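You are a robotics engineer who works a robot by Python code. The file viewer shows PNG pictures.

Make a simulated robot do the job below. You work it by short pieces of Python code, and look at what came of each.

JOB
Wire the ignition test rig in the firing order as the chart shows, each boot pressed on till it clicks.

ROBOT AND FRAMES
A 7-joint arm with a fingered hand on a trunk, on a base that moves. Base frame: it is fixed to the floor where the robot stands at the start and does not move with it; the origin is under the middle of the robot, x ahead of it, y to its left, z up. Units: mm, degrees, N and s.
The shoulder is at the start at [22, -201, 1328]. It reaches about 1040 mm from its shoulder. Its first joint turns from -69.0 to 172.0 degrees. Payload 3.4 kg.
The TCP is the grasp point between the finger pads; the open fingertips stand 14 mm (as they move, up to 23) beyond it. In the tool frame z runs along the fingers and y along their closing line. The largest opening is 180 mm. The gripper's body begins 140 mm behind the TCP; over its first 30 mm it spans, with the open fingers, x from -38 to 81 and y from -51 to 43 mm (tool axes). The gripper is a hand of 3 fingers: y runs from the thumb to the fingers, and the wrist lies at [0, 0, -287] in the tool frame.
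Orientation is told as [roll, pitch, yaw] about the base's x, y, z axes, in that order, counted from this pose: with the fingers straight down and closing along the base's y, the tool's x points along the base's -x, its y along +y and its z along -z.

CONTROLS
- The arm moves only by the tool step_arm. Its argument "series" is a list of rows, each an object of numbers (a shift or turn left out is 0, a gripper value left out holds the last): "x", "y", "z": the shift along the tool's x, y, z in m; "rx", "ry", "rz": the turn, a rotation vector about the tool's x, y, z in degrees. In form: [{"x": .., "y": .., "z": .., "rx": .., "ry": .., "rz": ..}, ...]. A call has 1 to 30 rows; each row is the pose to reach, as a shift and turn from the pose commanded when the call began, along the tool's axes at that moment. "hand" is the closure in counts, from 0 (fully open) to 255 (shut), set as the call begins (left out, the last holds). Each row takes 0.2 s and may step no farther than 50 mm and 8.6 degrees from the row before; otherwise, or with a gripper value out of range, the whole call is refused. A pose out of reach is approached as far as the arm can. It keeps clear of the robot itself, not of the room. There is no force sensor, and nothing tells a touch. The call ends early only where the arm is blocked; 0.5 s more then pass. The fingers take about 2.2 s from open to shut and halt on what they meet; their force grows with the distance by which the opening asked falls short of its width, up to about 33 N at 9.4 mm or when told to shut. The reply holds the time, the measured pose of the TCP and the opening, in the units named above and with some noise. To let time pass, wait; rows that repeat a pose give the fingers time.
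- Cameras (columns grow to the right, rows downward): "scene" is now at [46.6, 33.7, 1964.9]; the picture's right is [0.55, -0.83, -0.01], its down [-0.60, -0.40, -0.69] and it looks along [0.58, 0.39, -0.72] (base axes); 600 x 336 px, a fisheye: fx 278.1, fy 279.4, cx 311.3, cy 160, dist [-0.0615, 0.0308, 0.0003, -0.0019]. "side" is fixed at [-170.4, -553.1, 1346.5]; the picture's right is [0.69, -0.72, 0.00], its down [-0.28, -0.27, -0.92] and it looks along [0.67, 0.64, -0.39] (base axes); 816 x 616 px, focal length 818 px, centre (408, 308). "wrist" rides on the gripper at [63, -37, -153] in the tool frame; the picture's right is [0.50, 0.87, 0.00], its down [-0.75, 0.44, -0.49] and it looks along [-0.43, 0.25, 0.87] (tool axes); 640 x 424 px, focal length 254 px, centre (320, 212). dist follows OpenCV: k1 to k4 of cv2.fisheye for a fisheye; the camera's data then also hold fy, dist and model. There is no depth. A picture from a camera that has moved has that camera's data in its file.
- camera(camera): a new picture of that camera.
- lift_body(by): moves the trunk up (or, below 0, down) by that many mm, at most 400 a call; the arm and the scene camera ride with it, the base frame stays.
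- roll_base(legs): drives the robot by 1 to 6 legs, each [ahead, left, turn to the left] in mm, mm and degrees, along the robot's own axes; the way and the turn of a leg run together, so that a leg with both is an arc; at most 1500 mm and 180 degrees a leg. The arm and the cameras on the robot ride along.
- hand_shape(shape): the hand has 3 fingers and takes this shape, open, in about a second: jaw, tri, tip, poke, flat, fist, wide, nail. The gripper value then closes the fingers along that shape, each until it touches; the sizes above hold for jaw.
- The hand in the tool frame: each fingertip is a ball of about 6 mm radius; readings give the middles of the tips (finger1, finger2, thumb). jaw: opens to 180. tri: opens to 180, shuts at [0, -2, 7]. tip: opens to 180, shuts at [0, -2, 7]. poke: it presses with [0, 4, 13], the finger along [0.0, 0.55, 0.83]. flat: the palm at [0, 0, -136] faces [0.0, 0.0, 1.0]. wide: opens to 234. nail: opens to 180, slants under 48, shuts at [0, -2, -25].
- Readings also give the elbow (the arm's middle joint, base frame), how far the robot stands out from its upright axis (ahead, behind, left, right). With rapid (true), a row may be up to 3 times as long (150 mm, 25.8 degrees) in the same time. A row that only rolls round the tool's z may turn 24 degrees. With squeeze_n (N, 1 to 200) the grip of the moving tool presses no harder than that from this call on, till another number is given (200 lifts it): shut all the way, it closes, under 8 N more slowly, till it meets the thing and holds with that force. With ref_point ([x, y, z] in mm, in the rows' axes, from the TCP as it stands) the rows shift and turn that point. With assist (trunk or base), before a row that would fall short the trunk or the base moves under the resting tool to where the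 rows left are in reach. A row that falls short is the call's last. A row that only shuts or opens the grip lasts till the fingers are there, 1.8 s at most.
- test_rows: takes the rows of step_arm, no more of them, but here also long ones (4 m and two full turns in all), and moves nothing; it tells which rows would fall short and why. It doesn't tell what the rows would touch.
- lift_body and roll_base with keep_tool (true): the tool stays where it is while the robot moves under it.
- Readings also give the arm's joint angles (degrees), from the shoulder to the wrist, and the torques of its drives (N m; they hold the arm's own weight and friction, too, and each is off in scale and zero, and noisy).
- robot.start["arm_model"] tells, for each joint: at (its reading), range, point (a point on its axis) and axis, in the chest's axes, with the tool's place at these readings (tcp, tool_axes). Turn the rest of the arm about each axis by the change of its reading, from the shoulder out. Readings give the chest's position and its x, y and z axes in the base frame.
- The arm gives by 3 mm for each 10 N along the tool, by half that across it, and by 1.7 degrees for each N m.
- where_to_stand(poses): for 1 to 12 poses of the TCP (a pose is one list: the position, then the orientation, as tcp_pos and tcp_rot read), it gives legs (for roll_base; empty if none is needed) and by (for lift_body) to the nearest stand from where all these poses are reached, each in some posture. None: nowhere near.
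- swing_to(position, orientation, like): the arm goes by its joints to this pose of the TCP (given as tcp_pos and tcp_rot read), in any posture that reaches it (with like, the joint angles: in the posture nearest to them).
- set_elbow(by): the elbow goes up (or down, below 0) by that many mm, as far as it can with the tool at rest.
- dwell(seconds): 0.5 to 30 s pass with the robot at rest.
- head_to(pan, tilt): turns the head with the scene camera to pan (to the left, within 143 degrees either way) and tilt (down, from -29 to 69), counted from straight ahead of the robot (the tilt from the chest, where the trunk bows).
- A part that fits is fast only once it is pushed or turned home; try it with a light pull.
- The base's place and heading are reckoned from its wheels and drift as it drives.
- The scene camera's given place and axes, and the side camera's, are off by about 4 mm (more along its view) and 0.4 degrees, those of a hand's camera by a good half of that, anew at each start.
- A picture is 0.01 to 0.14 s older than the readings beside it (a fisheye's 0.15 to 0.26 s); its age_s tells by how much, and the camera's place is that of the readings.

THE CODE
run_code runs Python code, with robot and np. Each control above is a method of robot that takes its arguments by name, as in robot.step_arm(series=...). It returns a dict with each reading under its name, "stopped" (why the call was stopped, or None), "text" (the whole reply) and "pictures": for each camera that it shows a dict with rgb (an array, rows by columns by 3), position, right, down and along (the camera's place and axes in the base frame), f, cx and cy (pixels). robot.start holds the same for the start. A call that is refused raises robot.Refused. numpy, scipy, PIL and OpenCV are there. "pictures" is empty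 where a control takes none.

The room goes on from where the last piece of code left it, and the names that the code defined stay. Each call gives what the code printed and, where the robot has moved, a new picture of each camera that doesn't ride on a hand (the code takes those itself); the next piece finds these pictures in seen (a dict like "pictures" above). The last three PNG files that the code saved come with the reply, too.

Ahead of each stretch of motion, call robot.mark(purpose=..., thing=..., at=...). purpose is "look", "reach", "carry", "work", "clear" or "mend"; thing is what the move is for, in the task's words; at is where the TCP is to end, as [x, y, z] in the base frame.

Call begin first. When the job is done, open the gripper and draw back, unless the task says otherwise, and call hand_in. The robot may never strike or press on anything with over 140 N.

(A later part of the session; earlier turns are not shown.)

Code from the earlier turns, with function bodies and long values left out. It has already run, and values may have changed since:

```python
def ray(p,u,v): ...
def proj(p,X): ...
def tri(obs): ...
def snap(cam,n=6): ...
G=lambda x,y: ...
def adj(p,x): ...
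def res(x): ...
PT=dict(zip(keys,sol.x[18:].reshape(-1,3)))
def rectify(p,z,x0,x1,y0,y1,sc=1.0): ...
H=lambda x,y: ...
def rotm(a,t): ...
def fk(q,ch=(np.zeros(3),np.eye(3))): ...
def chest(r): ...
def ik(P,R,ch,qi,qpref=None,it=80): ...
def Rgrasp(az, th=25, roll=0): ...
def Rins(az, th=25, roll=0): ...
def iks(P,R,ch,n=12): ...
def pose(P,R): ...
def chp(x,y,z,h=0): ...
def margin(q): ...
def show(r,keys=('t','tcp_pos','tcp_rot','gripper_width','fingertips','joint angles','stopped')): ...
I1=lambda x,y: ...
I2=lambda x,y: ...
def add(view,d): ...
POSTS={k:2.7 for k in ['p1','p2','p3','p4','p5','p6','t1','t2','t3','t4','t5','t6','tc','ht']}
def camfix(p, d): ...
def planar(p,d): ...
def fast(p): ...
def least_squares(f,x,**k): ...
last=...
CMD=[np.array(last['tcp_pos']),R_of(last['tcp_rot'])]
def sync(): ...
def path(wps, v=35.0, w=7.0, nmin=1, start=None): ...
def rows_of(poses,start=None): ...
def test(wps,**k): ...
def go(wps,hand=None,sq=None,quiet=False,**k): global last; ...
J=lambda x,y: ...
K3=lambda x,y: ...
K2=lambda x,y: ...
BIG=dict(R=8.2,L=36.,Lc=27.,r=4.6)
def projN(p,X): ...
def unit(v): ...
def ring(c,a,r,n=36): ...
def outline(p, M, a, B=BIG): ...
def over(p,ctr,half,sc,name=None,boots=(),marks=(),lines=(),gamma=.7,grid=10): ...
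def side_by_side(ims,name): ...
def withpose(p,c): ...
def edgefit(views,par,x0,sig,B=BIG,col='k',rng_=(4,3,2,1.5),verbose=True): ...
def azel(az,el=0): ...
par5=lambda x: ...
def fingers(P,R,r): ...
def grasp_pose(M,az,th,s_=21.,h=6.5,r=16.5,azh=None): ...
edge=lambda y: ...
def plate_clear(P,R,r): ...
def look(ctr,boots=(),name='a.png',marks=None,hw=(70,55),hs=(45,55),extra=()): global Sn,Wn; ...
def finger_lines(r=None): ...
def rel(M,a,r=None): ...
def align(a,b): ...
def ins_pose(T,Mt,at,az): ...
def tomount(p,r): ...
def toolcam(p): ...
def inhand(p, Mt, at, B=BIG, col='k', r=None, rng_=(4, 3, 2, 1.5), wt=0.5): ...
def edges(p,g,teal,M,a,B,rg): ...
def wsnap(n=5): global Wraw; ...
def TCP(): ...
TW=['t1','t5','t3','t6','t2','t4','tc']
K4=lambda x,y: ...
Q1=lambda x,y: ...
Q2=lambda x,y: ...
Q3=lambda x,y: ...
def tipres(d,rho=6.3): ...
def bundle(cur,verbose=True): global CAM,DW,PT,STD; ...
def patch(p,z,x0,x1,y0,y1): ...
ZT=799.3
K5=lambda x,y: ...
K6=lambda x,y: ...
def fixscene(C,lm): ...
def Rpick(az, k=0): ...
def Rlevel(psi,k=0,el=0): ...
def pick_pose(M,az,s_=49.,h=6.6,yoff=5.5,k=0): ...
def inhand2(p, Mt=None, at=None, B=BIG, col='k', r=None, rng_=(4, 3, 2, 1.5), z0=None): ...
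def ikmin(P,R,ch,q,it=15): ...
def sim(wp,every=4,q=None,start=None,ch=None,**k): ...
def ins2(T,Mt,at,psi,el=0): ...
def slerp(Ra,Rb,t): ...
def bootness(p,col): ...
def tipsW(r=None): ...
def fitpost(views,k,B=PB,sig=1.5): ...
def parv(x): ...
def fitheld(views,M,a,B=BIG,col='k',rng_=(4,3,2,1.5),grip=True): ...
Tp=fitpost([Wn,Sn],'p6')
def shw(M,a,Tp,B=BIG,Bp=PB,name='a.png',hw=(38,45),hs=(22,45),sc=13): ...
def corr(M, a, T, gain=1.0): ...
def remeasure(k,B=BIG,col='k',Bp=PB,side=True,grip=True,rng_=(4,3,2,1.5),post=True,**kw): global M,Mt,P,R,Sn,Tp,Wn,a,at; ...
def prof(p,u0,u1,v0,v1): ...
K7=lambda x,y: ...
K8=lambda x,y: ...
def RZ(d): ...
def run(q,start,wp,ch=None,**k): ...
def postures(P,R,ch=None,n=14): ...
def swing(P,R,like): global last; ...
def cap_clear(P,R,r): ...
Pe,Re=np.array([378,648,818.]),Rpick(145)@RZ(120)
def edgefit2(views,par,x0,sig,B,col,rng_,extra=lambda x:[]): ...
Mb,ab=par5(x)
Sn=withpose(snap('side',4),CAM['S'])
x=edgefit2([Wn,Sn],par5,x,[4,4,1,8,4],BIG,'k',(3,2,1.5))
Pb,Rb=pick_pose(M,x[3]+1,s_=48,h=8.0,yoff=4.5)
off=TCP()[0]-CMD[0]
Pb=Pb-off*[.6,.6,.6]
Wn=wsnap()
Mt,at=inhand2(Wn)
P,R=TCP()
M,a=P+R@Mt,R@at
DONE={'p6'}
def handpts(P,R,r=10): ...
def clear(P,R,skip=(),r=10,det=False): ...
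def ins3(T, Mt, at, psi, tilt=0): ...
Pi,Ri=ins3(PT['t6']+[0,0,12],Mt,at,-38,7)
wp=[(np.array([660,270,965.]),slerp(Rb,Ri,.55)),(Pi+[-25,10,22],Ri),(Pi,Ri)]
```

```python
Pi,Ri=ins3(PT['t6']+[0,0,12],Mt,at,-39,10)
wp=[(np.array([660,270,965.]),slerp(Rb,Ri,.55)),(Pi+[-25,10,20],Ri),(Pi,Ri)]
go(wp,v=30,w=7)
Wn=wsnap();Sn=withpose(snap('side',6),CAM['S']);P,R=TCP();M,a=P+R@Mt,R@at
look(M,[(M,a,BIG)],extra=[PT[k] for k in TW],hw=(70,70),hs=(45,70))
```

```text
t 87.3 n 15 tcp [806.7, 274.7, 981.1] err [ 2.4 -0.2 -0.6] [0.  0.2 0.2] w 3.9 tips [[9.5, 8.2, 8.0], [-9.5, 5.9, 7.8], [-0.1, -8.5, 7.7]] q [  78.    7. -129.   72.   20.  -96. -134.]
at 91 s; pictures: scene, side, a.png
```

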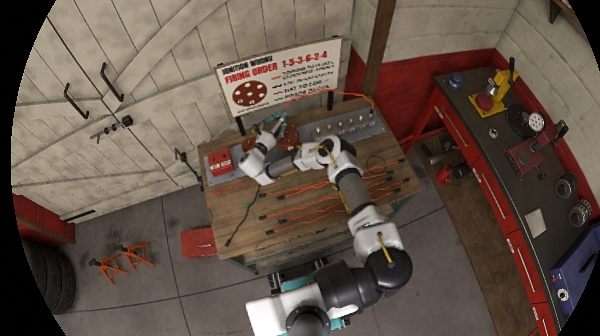

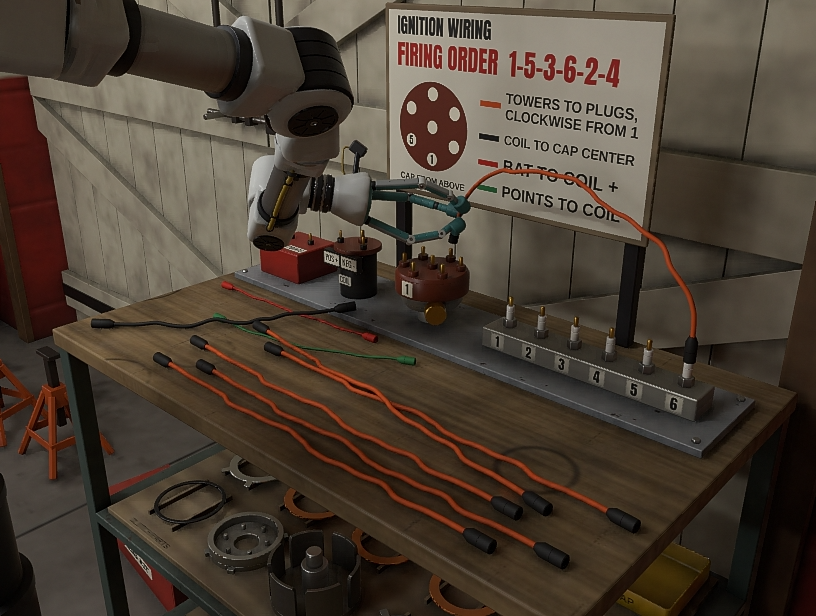

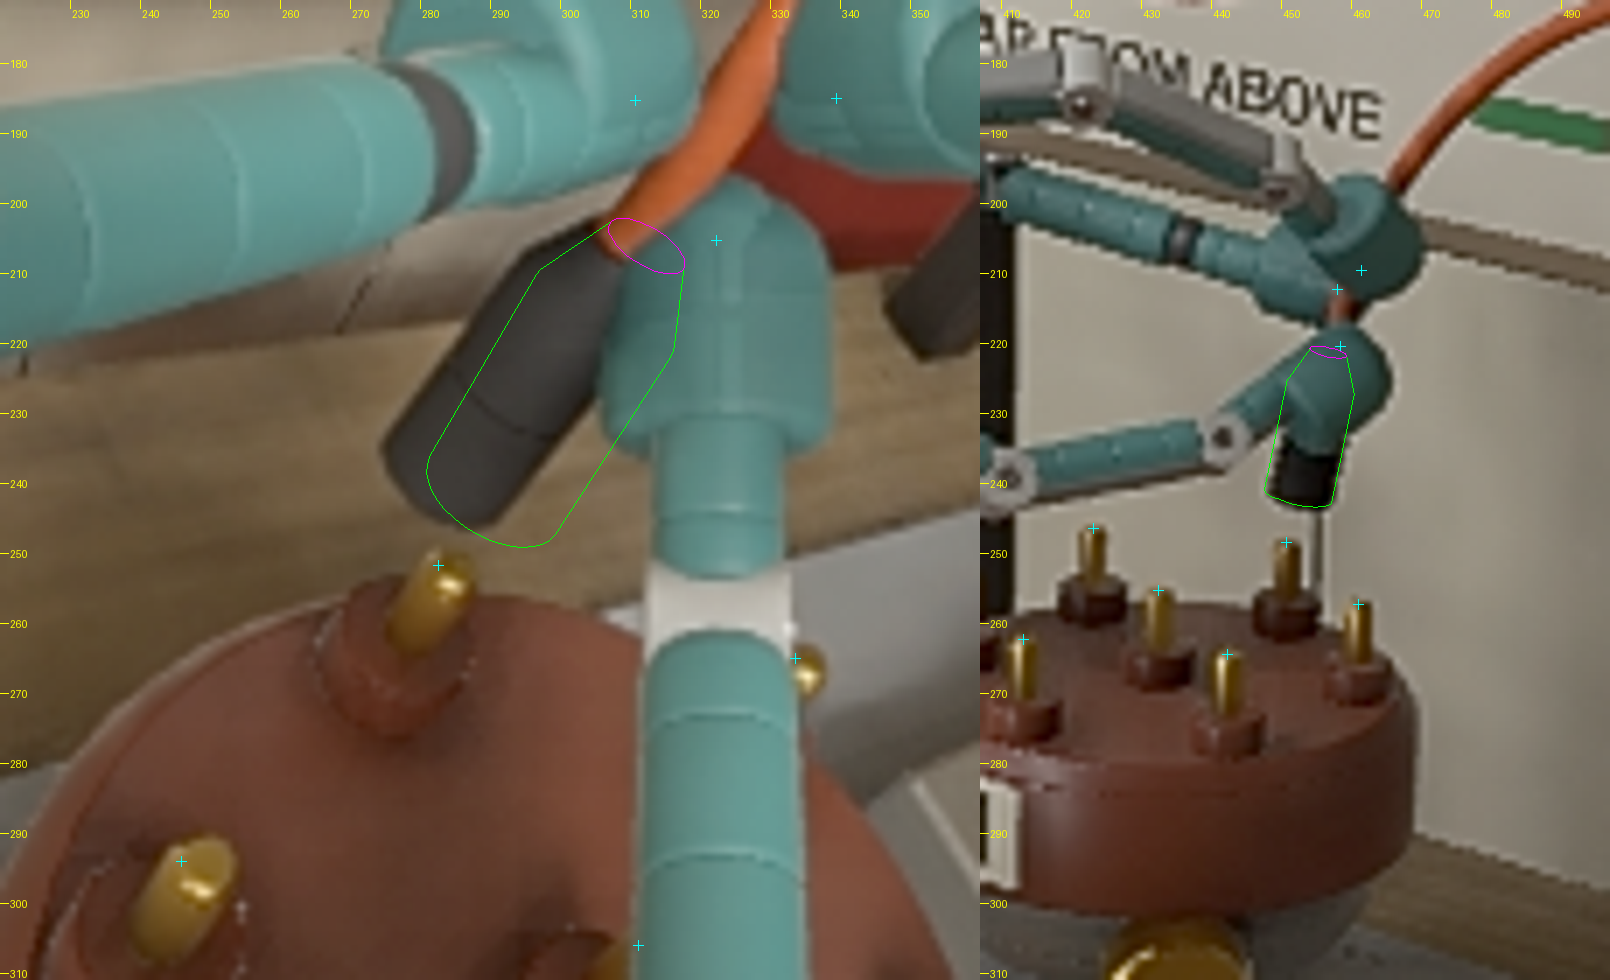

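```python
def guess(uw,us=None):
    global Mt,at
    P,R=TCP()
    if us is not None: M0,e=tri([(Wn,*uw),(Sn,*us)]);print('guess',M0,e)
    else:
        o,d=ray(Wn,*uw);M0=o+d*((P+R@Mt-o)@d)
    Mt=R.T@(M0-P);at=unit(Mt-[0,-1,7])
guess((282.5,238.5),(452.8,241.7))
remeasure('t6',grip=False)
print(np.degrees(np.arccos(-a[2])))
```

```text
guess [809.2 277.9 931.1] [array([ 0.1, -0.2]), array([-0.1,  0.1])]
edges [92, 29] res 0.47 mouth [808.8 278.3 931.4] axis [-10.   29.9 -94.9] | tool [-49.6  -5.8   8.4] [-98.4 -15.7  -8.3] grip off 5.2
edges [42, 20] res 0.31 post t6 [801.6 274.7 922.1] vs model [-1.5 -1.6  0.8]
mouth - post [7.2 3.6 9.4] | actual - cmd [ 1.2 -2.3 -0. ] torq [24.61, -3.17, 5.98, -1.87, -1.08, -0.66, -0.04]
18.38505886929245
at 97 s; pictures: a.png
```

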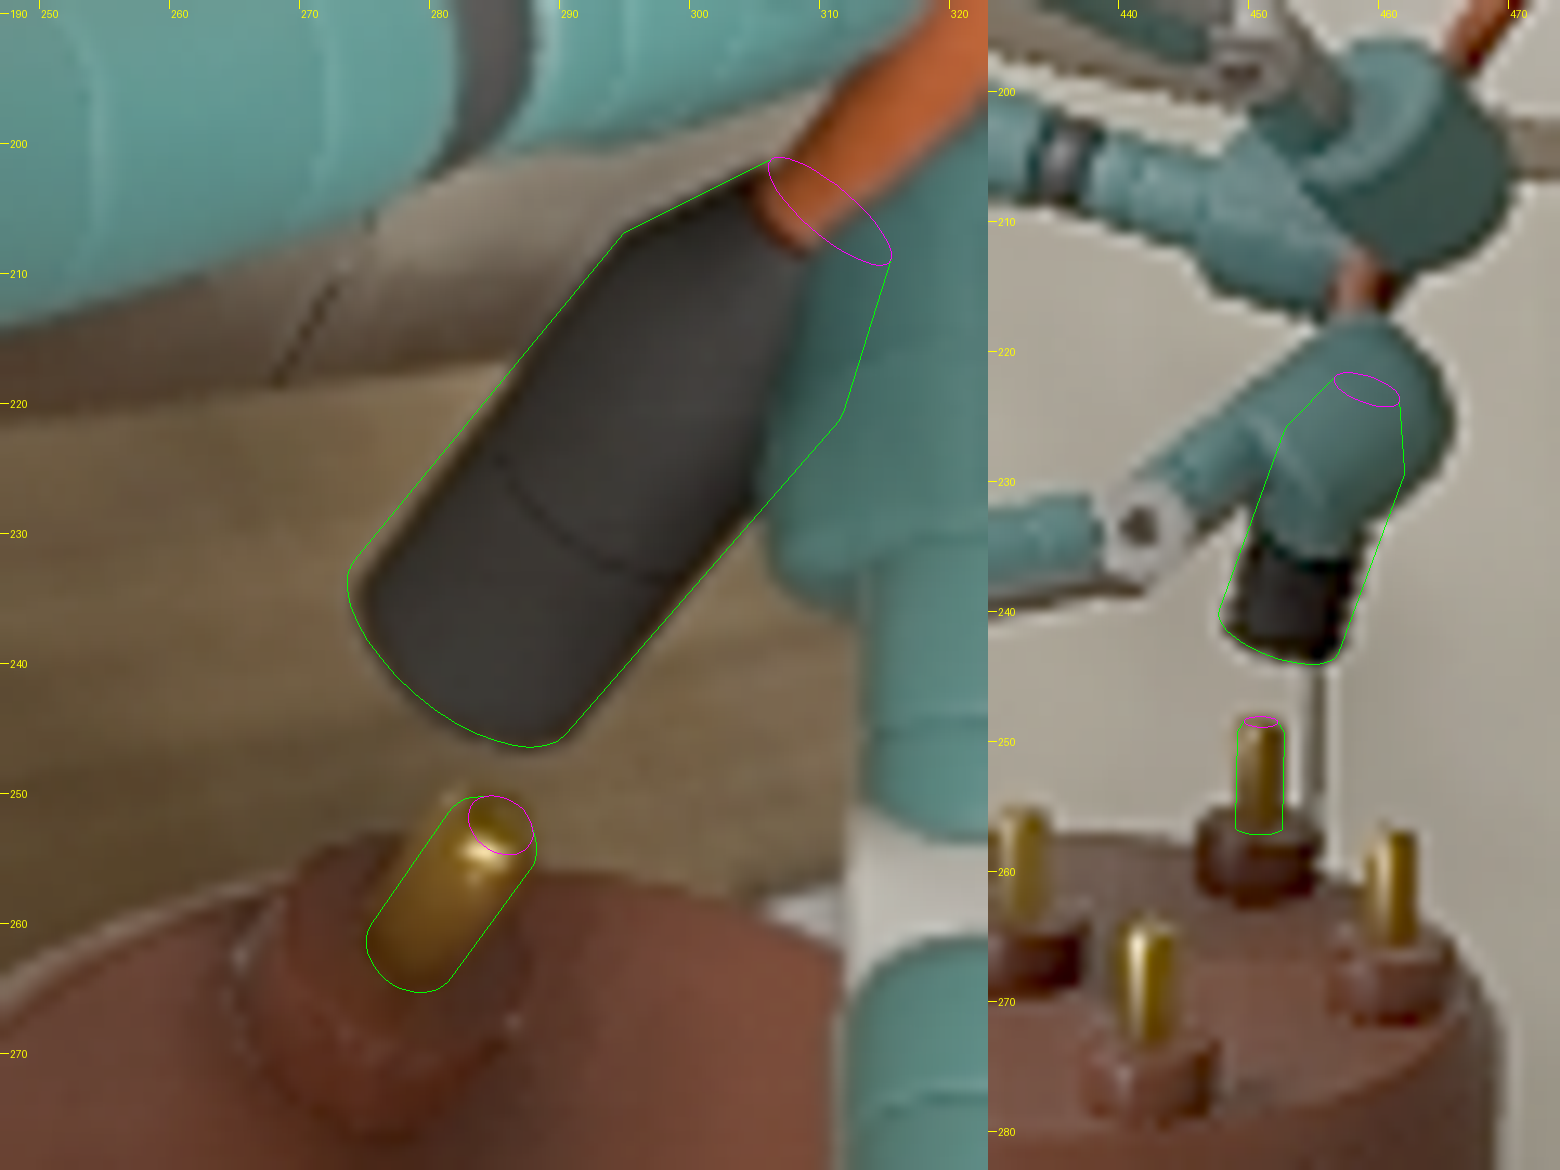

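```python
BIG.update(R=7.75,r=4.0)
def fitheld(views,M,a,B=BIG,col='k',rng_=(4,3,2,1.5),grip=True,neck=None):
    P,R=TCP();T=np.array(last['fingertips']);zt=(T[1,2]+T[2,2])/2-.8
    def extra(x):
        M,a=parv(x);n=M-a*B['L'];nt=R.T@(n-P);r=[]
        if grip: r+=[(nt[2]-zt)/1.2]
        if neck is not None: r+=list((proj(views[0],n)-neck)/.35)
        return r
    x=edgefit2(views,parv,np.r_[M,-a[0]/a[2],-a[1]/a[2]],[4,4,4,.2,.2],B,col,rng_,extra);M,a=parv(x)
    print('mouth',M,'axis',a*100,'lean',np.degrees(np.arccos(-a[2])).round(1),'| tool',R.T@(M-P),R.T@a*100,'neck',R.T@(M-a*B['L']-P));return M,a
M,a=fitheld([Wn,Sn],M,a,neck=(308,205.3));Mt,at=R.T@(M-P),R.T@a;shw(M,a,Tp);print(M-Tp)
```

```text
edges [92, 27] res 0.33 mouth [808.6 277.4 931.3] axis [ -7.4  17.8 -98.1] lean 11.1 | tool [-49.7  -5.    8.9] [-99.7  -7.9   1.9] neck [-14.8  -2.3   8.3]
[7.1 2.6 9.2]
at 97 s; pictures: a.png
```

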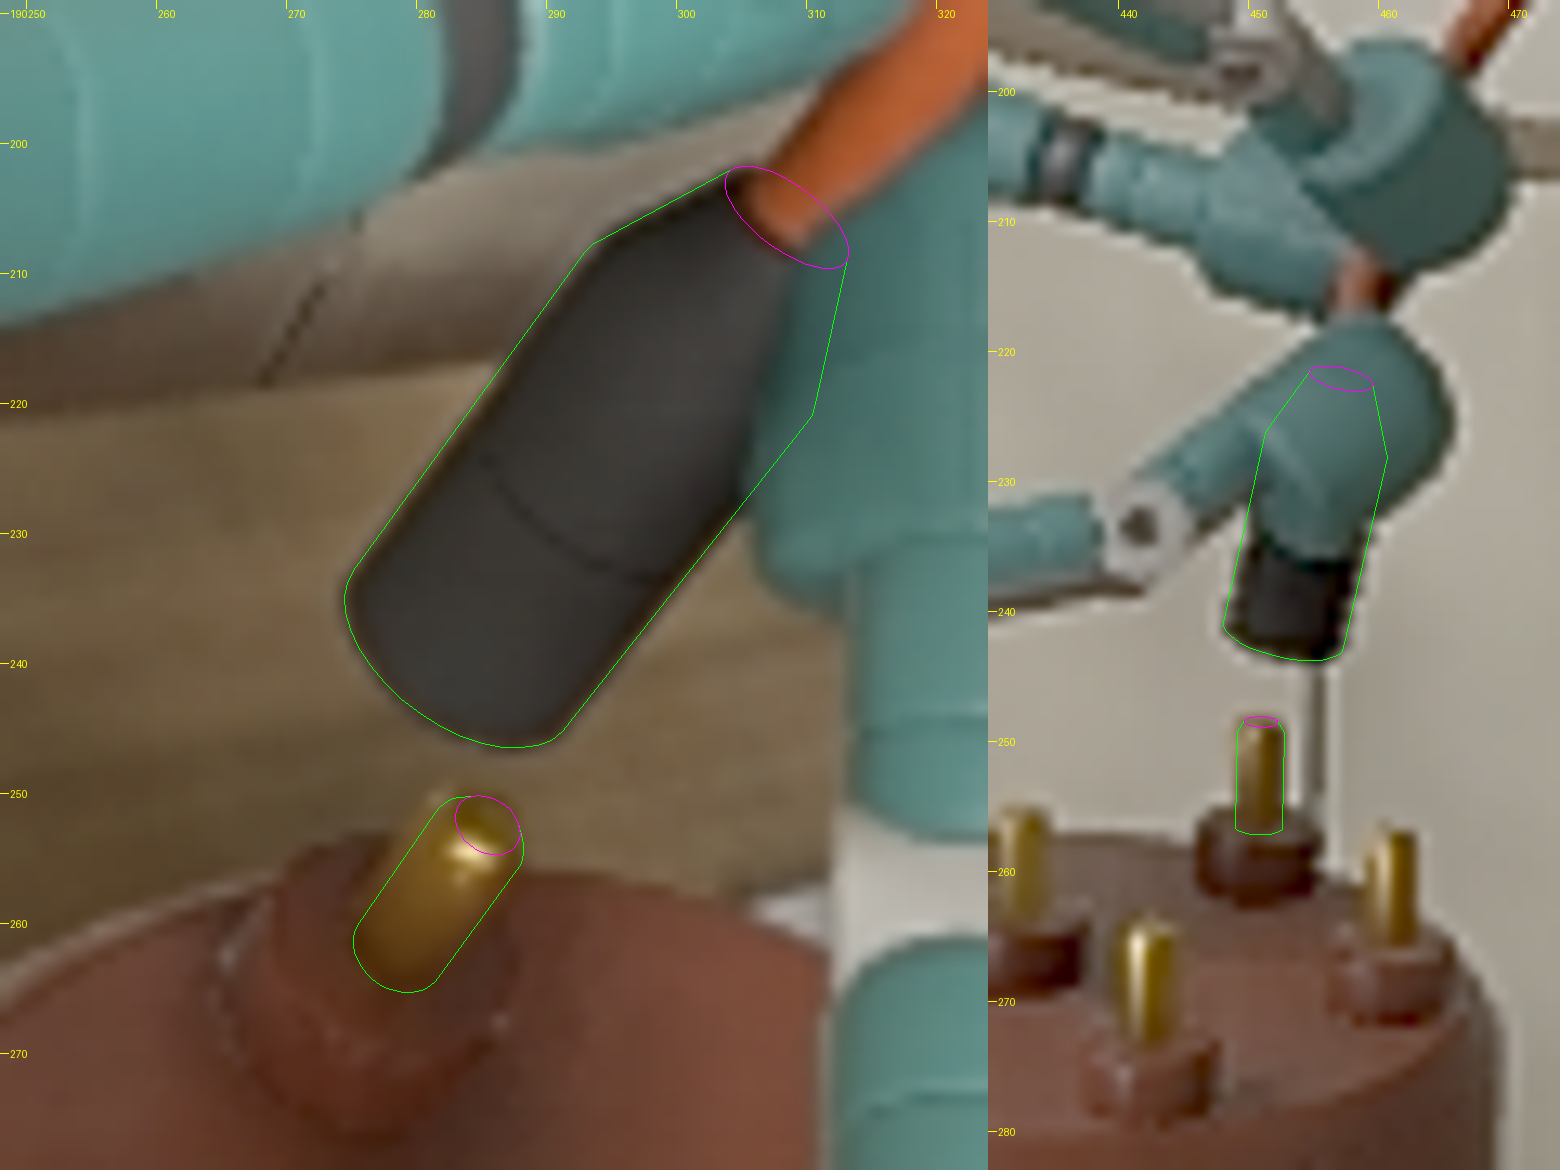

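```python
import inspect
Wn=wsnap();Sn=withpose(snap('side',6),CAM['S']);Cn=snap('scene',4)
from PIL import Image
Image.fromarray(Sn['rgb']).save('s.png');Image.fromarray(Wn['rgb']).resize((1280,848)).save('w.png')
P,R=TCP();print(P,CMD[0],M,a,Tp,Mt,at)
shw(M,a,Tp)
print(last.keys())
```

```text
[805.5 272.6 981.6] [804.3 274.9 981.7] [808.6 277.4 931.3] [-0.1  0.2 -1. ] [801.6 274.7 922.1] [-49.7  -5.    8.9] [-1.  -0.1  0. ]
dict_keys(['stopped', 'text', 't', 'tcp_pos', 'tcp_rot', 'gripper_width', 'shape', 'fingertips', 'joint angles', 'joint torques', 'elbow', "joints allow a turn about the tool's z of", 'trunk travel left (down, up)', 'robot x, y, heading', 'stands out', 'chest position', 'chest axes', 'head pan, tilt', 'pictures'])
at 100 s; pictures: s.png, w.png, a.png
```

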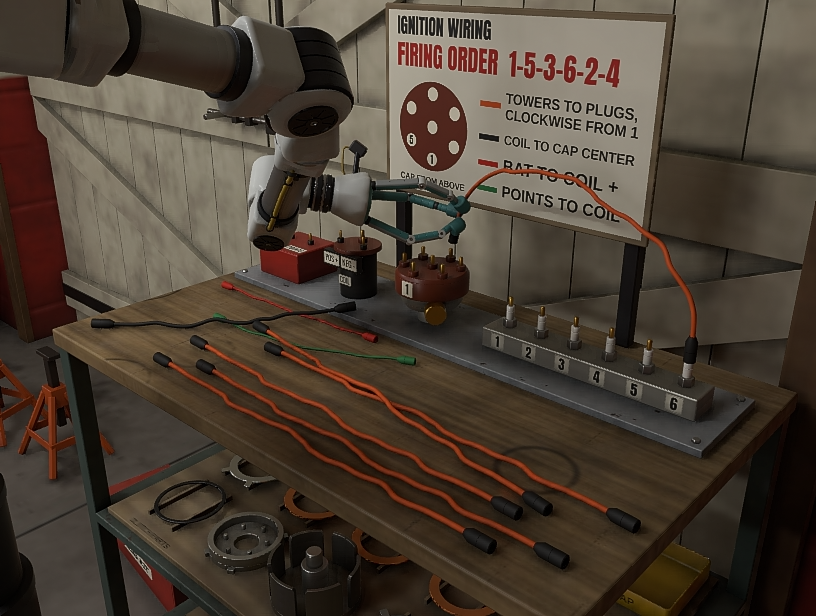

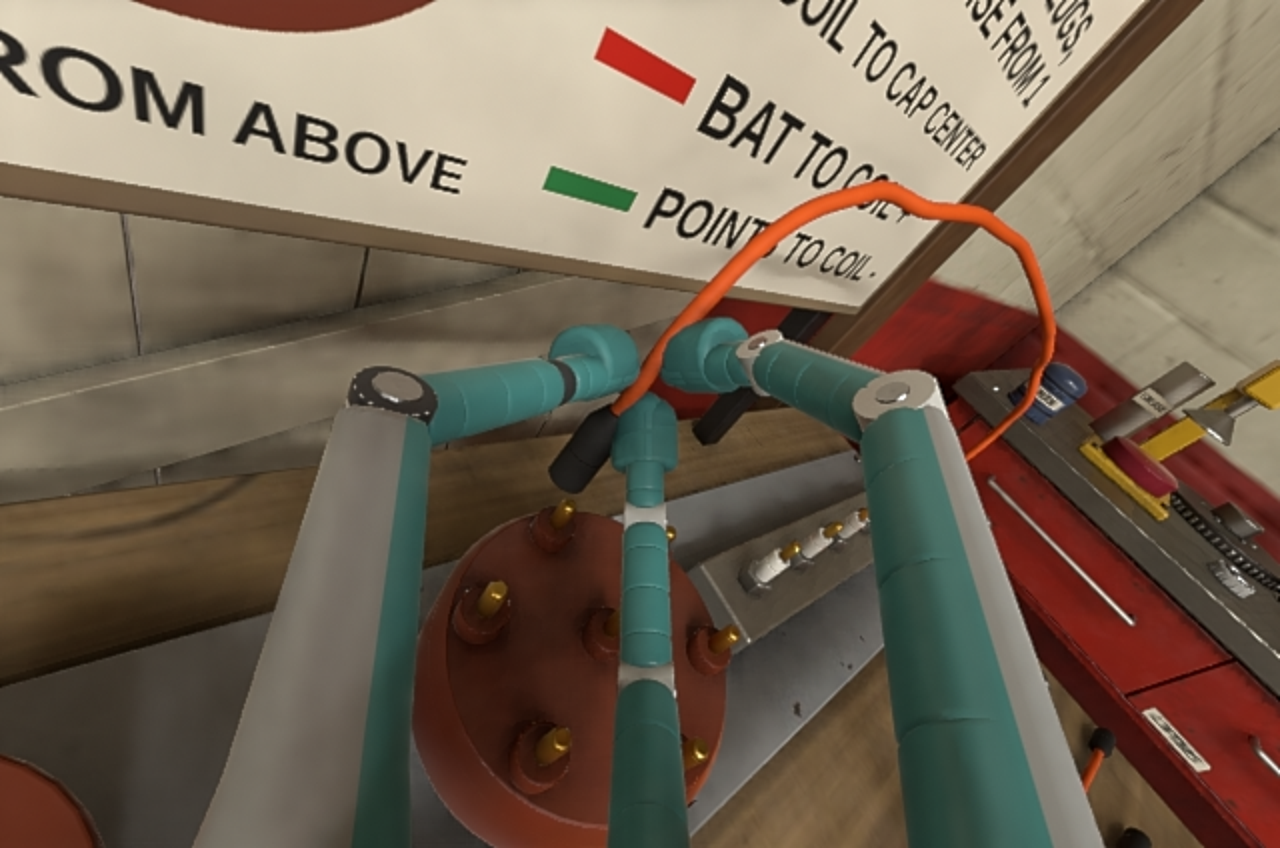

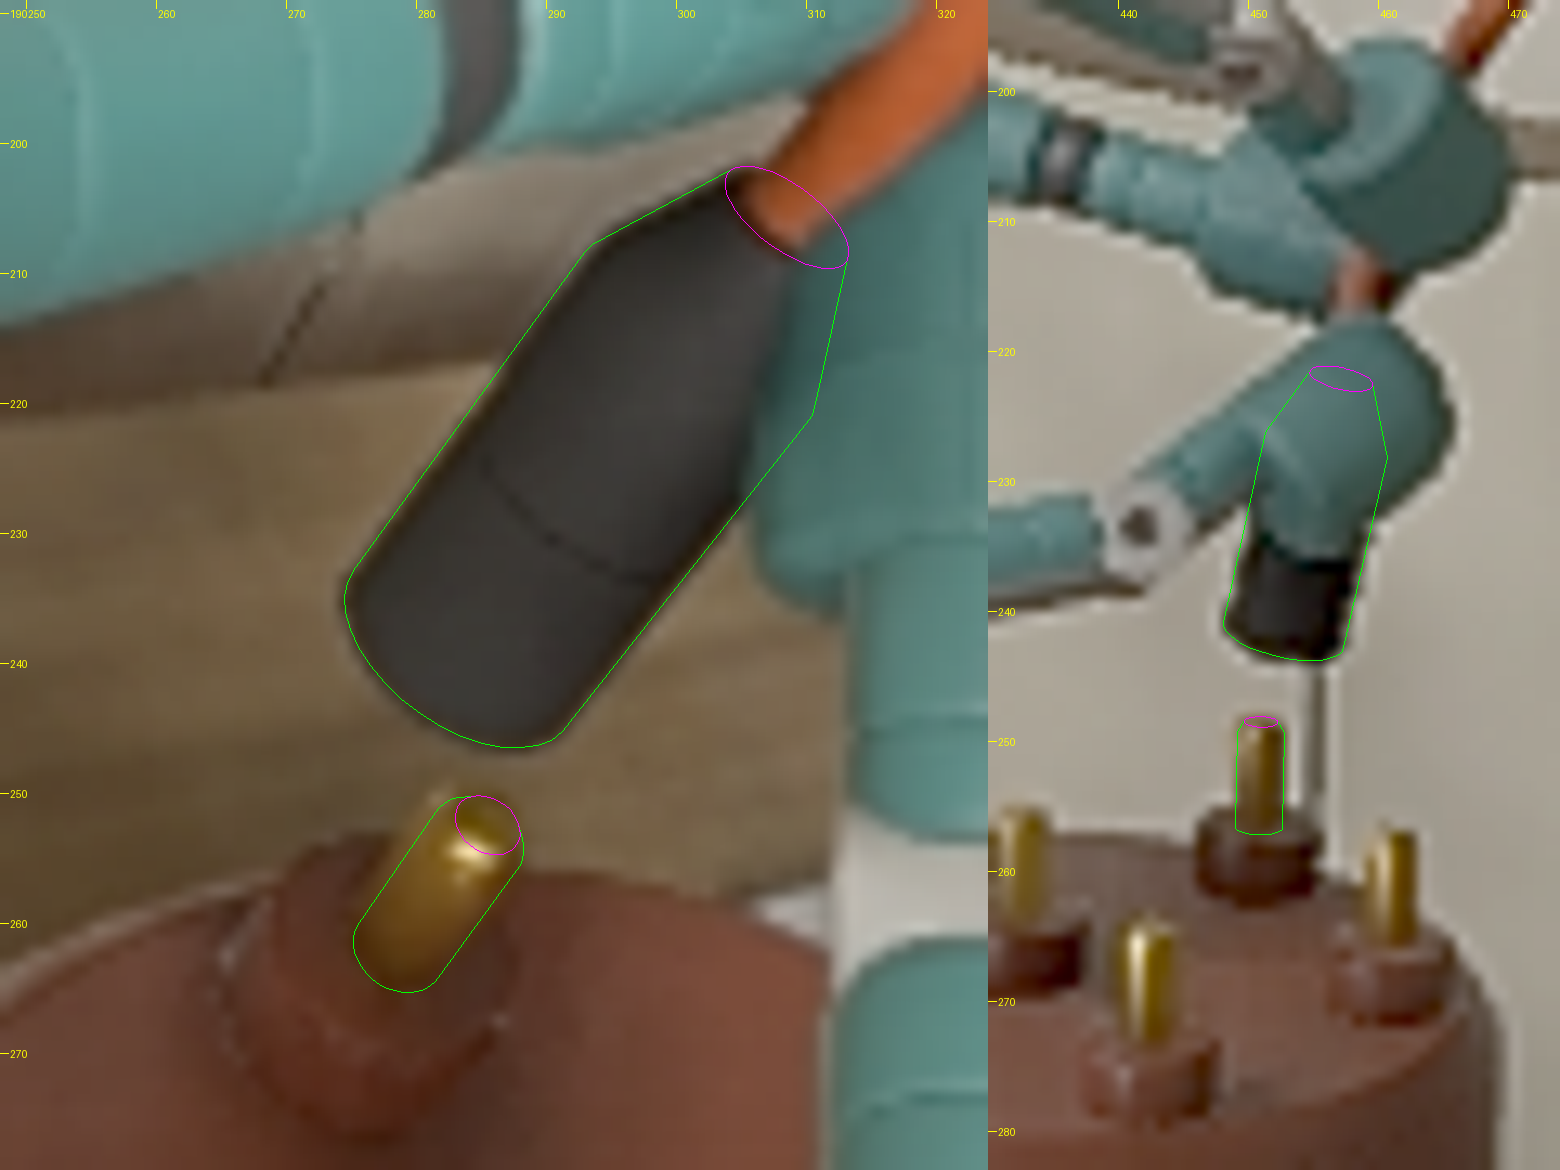

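```python
remeasure('t6',grip=True)
M,a=fitheld([Wn,Sn],M,a,neck=(308,205.3));Mt,at=R.T@(M-P),R.T@a
def corr2(M,a,T,psi,gp=0.,gl=1.):
    # remove a share gp of the boot's lean along the hand and gl of its lean across it
    f=azel(psi);l=azel(psi+90)
    ad=unit(f*(a@f)*(1-gp)+l*(a@l)*(1-gl)+np.array([0,0,a[2]]));Q=align(a,ad)
    return np.array(T)+Q@(CMD[0]-M),Q@CMD[1]
for gp in (0,.3,.6,1):
    for dz in (-13,-17):
        Pp,Rp=corr2(M,a,Tp+[0,0,dz],-39,gp,1);print(gp,dz,Pp,clear(Pp,Rp,skip=('t6',)))
print(clear(P,R,skip=('t6',)),last['fingertips'])
```

```text
edges [94, 31] res 0.45 mouth [808.5 277.7 931.5] axis [ -7.3  20.6 -97.6] lean 12.6 | tool [-49.5  -5.3   8.6] [-99.5 -10.1   0.1] neck [-14.7  -1.7   8.6]
edges [43, 21] res 0.23 post t6 [801.6 274.7 922. ] vs model [-1.5 -1.7  0.7]
mouth - post [6.9 3.1 9.5] | actual - cmd [ 1.2 -2.3 -0. ] torq [24.61, -3.17, 5.98, -1.87, -1.08, -0.66, -0.04]
edges [93, 30] res 0.47 mouth [808.6 277.4 931.2] axis [ -7.6  18.1 -98.1] lean 11.3 | tool [-49.7  -5.1   8.9] [-99.7  -8.    1.5] neck [-14.8  -2.3   8.4]
0 -13 [800.2 275.7 959.7] [('tc', 4.7), ('t5', 8.1), ('cap', 16.2)]
0 -17 [800.2 275.7 955.7] [('tc', 1.2), ('t5', 6.9), ('cap', 12.2)]
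0.3 -13 [798.2 277.4 959.6] [('tc', 3.3), ('t5', 6.6), ('cap', 11.9)]
0.3 -17 [798.2 277.4 955.6] [('tc', 0.2), ('t5', 6.3), ('cap', 7.9)]
0.6 -13 [796.2 279.1 959.3] [('tc', 2.1), ('t5', 6.0), ('cap', 7.4)]
0.6 -17 [796.2 279.1 955.3] [('tc', -1.2), ('cap', 3.4), ('t5', 3.8)]
1 -13 [793.5 281.3 958.7] [('tc', 0.2), ('cap', 1.4), ('t5', 2.7)]
1 -17 [793.5 281.3 954.7] [('tc', -2.8), ('cap', -2.6), ('t5', 1.1)]
[('t5', 18.6), ('tc', 23.5), ('t1', 28.6)] [[9.5, 8.2, 8.0], [-9.5, 5.9, 7.8], [-0.1, -8.5, 7.7]]
at 100 s; pictures: a.png
```

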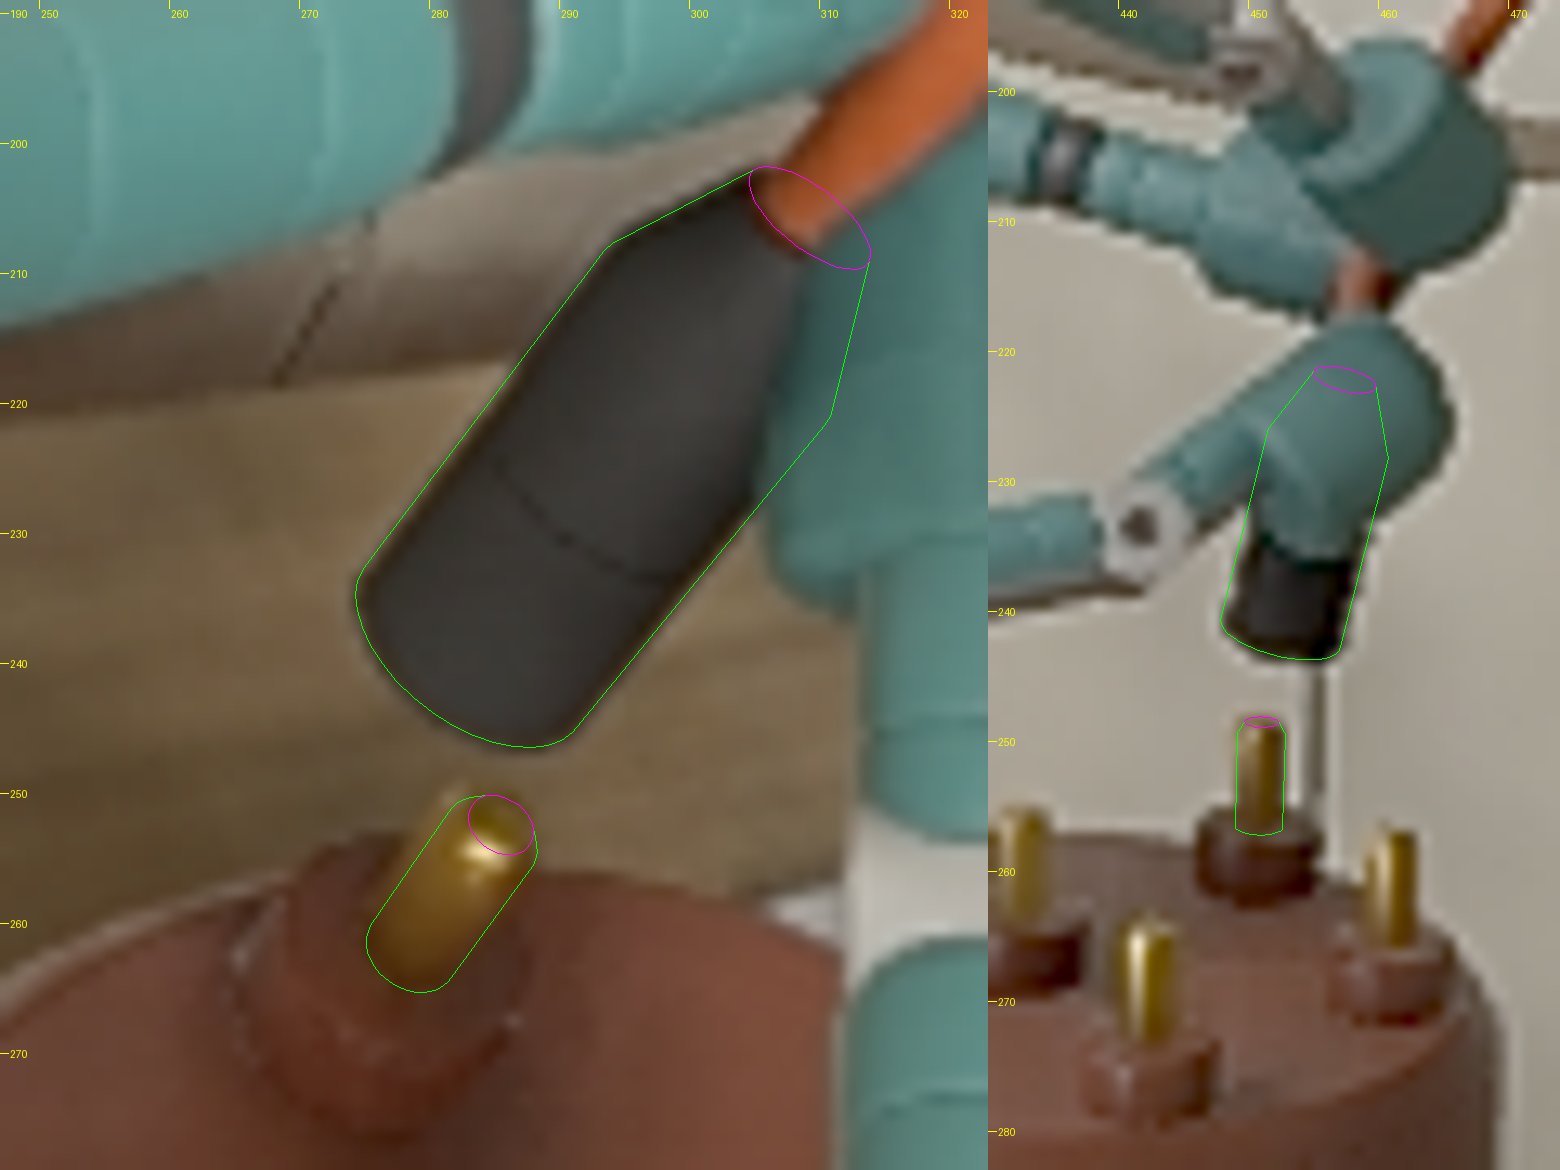

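```python
for gl in (1,0):
  for dpsi in range(-30,41,7):
    Pp,Rp=corr2(M,a,Tp+[0,0,-17],-39,0.2,gl)
    Pp=Tp+RZ(dpsi)@(Pp-Tp);Rp=RZ(dpsi)@Rp
    print(gl,-39+dpsi,Pp,clear(Pp,Rp,skip=('t6',)))
```

```text
1 -69 [800.3 277.9 955.6] [('neg', 4.5), ('t3', 7.9), ('ht', 8.9)]
1 -62 [800.  277.7 955.6] [('t5', 1.7), ('neg', 4.8), ('cap', 10.1)]
1 -55 [799.6 277.5 955.6] [('t5', -7.2), ('tc', 8.4), ('cap', 9.4)]
1 -48 [799.3 277.2 955.6] [('t5', -5.9), ('tc', 4.4), ('cap', 9.3)]
1 -41 [799.  276.9 955.6] [('tc', 1.4), ('t5', 3.6), ('cap', 9.3)]
1 -34 [798.7 276.6 955.6] [('tc', -1.3), ('t1', 8.3), ('cap', 9.3)]
1 -27 [798.5 276.2 955.6] [('t1', -2.4), ('tc', -1.6), ('cap', 9.3)]
1 -20 [798.3 275.9 955.6] [('t1', -9.5), ('tc', 0.5), ('cap', 9.3)]
1 -13 [798.2 275.4 955.6] [('t1', -0.4), ('tc', 4.7), ('cap', 9.3)]
1 -6 [798.1 275.  955.6] [('t4', 7.2), ('t1', 9.1), ('cap', 9.3)]
1 1 [798.1 274.6 955.6] [('t4', -1.5), ('cap', 9.3), ('t2', 12.3)]
0 -69 [796.  276.3 955.4] [('neg', 4.0), ('t3', 8.4), ('cap', 8.6)]
0 -62 [795.9 275.6 955.4] [('t5', 1.0), ('neg', 5.6), ('cap', 7.5)]
0 -55 [795.8 274.9 955.4] [('t5', -7.1), ('tc', 6.4), ('cap', 6.4)]
0 -48 [795.8 274.2 955.4] [('t5', -5.6), ('tc', 2.0), ('cap', 6.4)]
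0 -41 [795.9 273.5 955.4] [('tc', -1.2), ('t5', 3.8), ('cap', 6.4)]
0 -34 [796.1 272.8 955.4] [('tc', -3.3), ('cap', 6.4), ('t1', 6.6)]
0 -27 [796.4 272.1 955.4] [('tc', -3.2), ('t1', -2.2), ('cap', 6.4)]
0 -20 [796.7 271.5 955.4] [('t1', -9.5), ('tc', 0.1), ('cap', 6.4)]
0 -13 [797.1 271.  955.4] [('t1', -0.6), ('tc', 5.0), ('cap', 6.4)]
0 -6 [797.6 270.4 955.4] [('cap', 6.4), ('t4', 6.7), ('t1', 8.0)]
0 1 [798.2 270.  955.4] [('t4', -2.2), ('cap', 6.4), ('t2', 10.6)]
at 100 s; pictures: none, as the robot has not moved
```

```python
robot.mark(purpose='carry',thing='orange lead boot onto tower 6',at=[800,276,976])
Pp,Rp=corr2(M,a,Tp+[0,0,4.5],-39,0.1,1)
go([(Pp,Rp)],nmin=3)
remeasure('t6')
```

```text
t 101.3 n 3 tcp [799.6, 275.4, 976.5] err [ 0.  -0.9 -0.7] [ 0.2 -0.1  0. ] w 4.0 tips [[8.6, 6.9, 7.9], [-8.9, 5.7, 7.9], [-0.1, -8.5, 7.7]] q [  78.    6. -131.   72.   21.  -97. -138.]
edges [92, 32] res 0.42 mouth [800.8 275.3 926.4] axis [ -9.6  12.5 -98.8] lean 9.1 | tool [-49.5  -5.4   9.1] [-99.4 -11.2   1.7] neck [-14.7  -1.5   8.5]
edges [12, 19] res 0.23 post t6 [801.9 275.1 922. ] vs model [-1.1 -1.3  0.7]
mouth - post [-1.1  0.2  4.5] | actual - cmd [-0.1 -2.  -0.2] torq [23.84, -3.68, 5.05, -2.5, -0.84, -0.78, -0.21]
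at 103 s; pictures: scene, side, a.png
```

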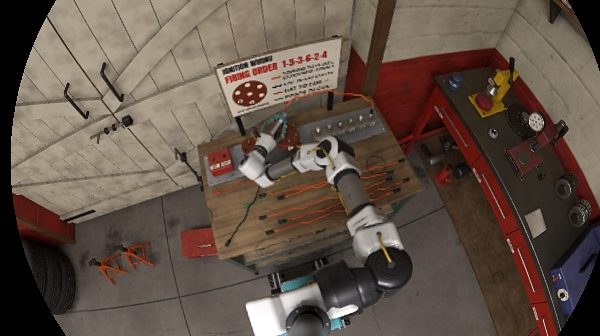

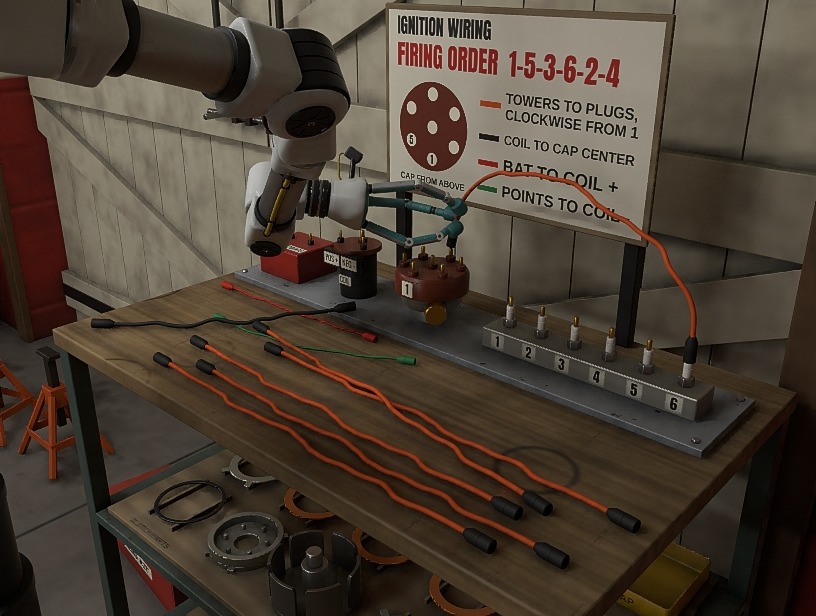

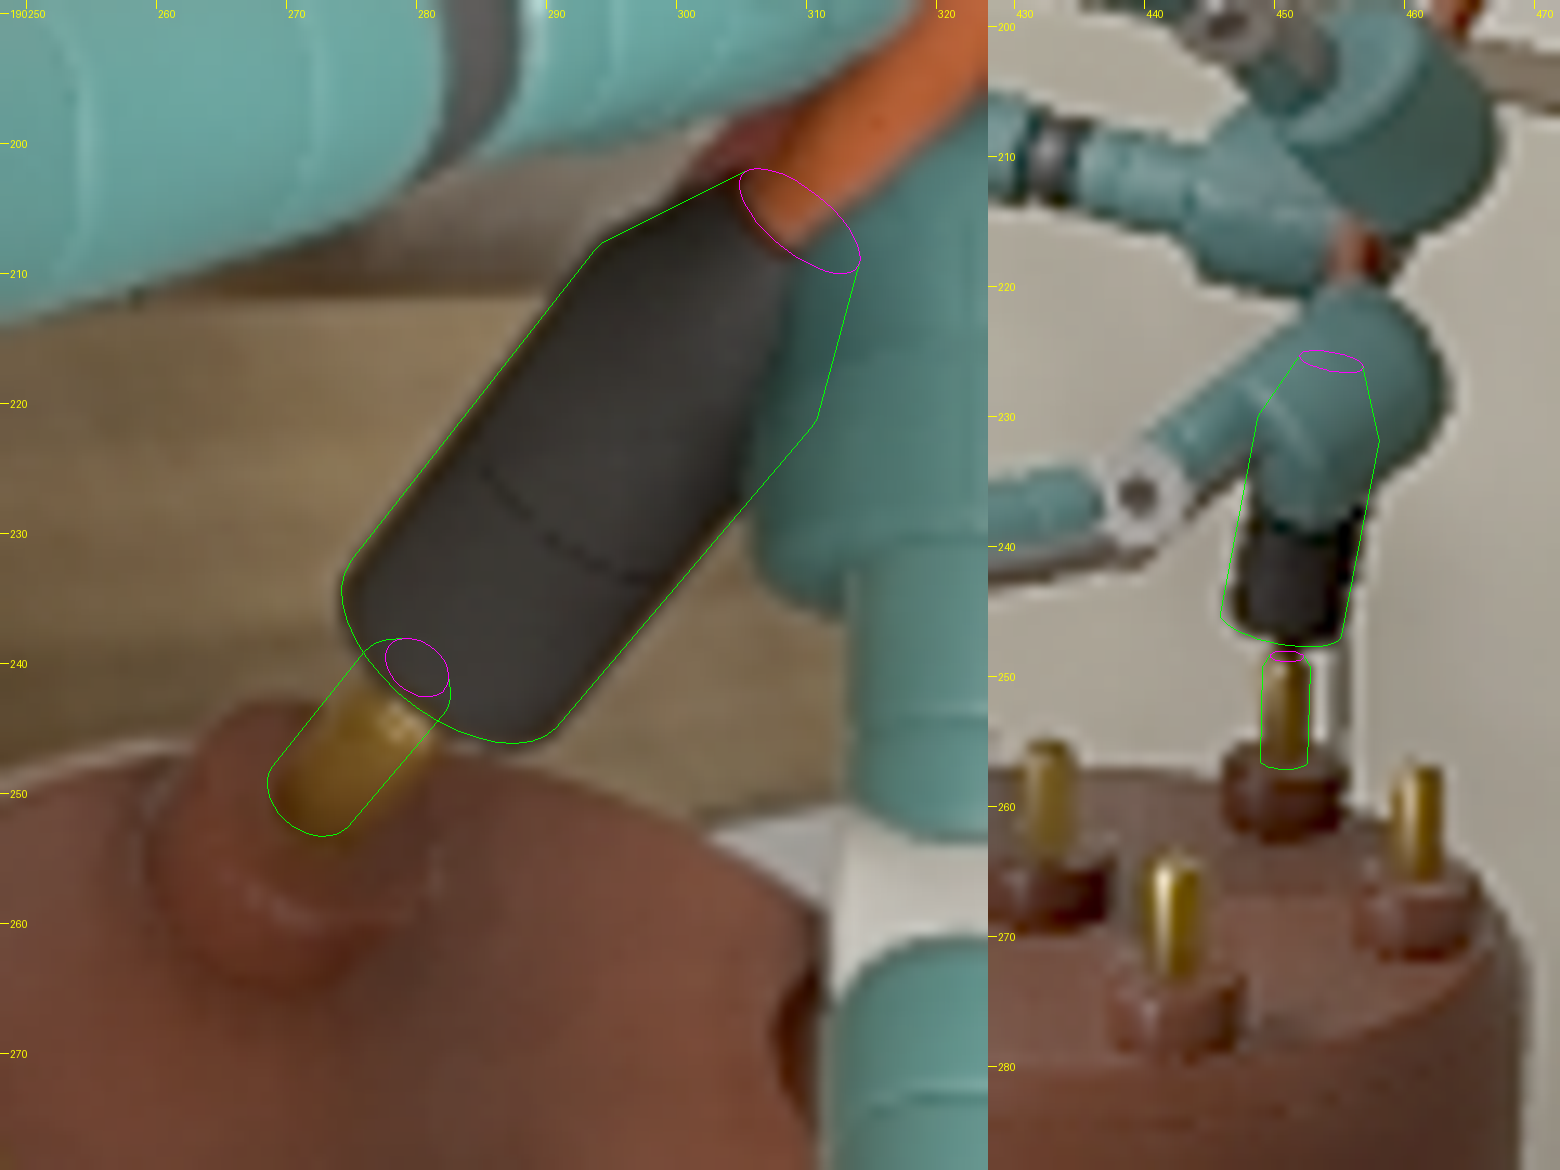

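```python
robot.mark(purpose='work',thing='press the boot onto tower 6',at=[797,279,955])
P0,R0=CMD[0].copy(),CMD[1].copy();tq0=np.array(last['joint torques']);E0=P-CMD[0]
f=azel(-39)
go([(P0+[.4,-.1,-6],R0),(P0+[.4,-.1,-13]-f*2.5,R0)],v=4,nmin=4)
remeasure('t6',post=False)
```

```text
t 105.0 n 5 tcp [799.2, 276.8, 965.2] err [ 1.2 -1.   1. ] [ 0.1 -0.3 -0.3] w 4.7 tips [[8.6, 6.9, 7.9], [-8.9, 5.7, 7.9], [-0.1, -8.5, 7.7]] q [  75.    6. -128.   70.   18.  -97. -139.]
edges [94, 28] res 0.49 mouth [801.6 275.4 916.2] axis [ -4.2   8.5 -99.6] lean 5.4 | tool [-48.6  -5.7  11. ] [-99.  -11.2   8.1] neck [-13.9  -1.8   8.1]
mouth - post [-0.3  0.3 -5.7] | actual - cmd [ 0.1 -2.3  2.1] torq [20.74, -3.84, 5.15, -2.09, -0.13, 0.31, -0.1]
at 105 s; pictures: scene, side, a.png
```

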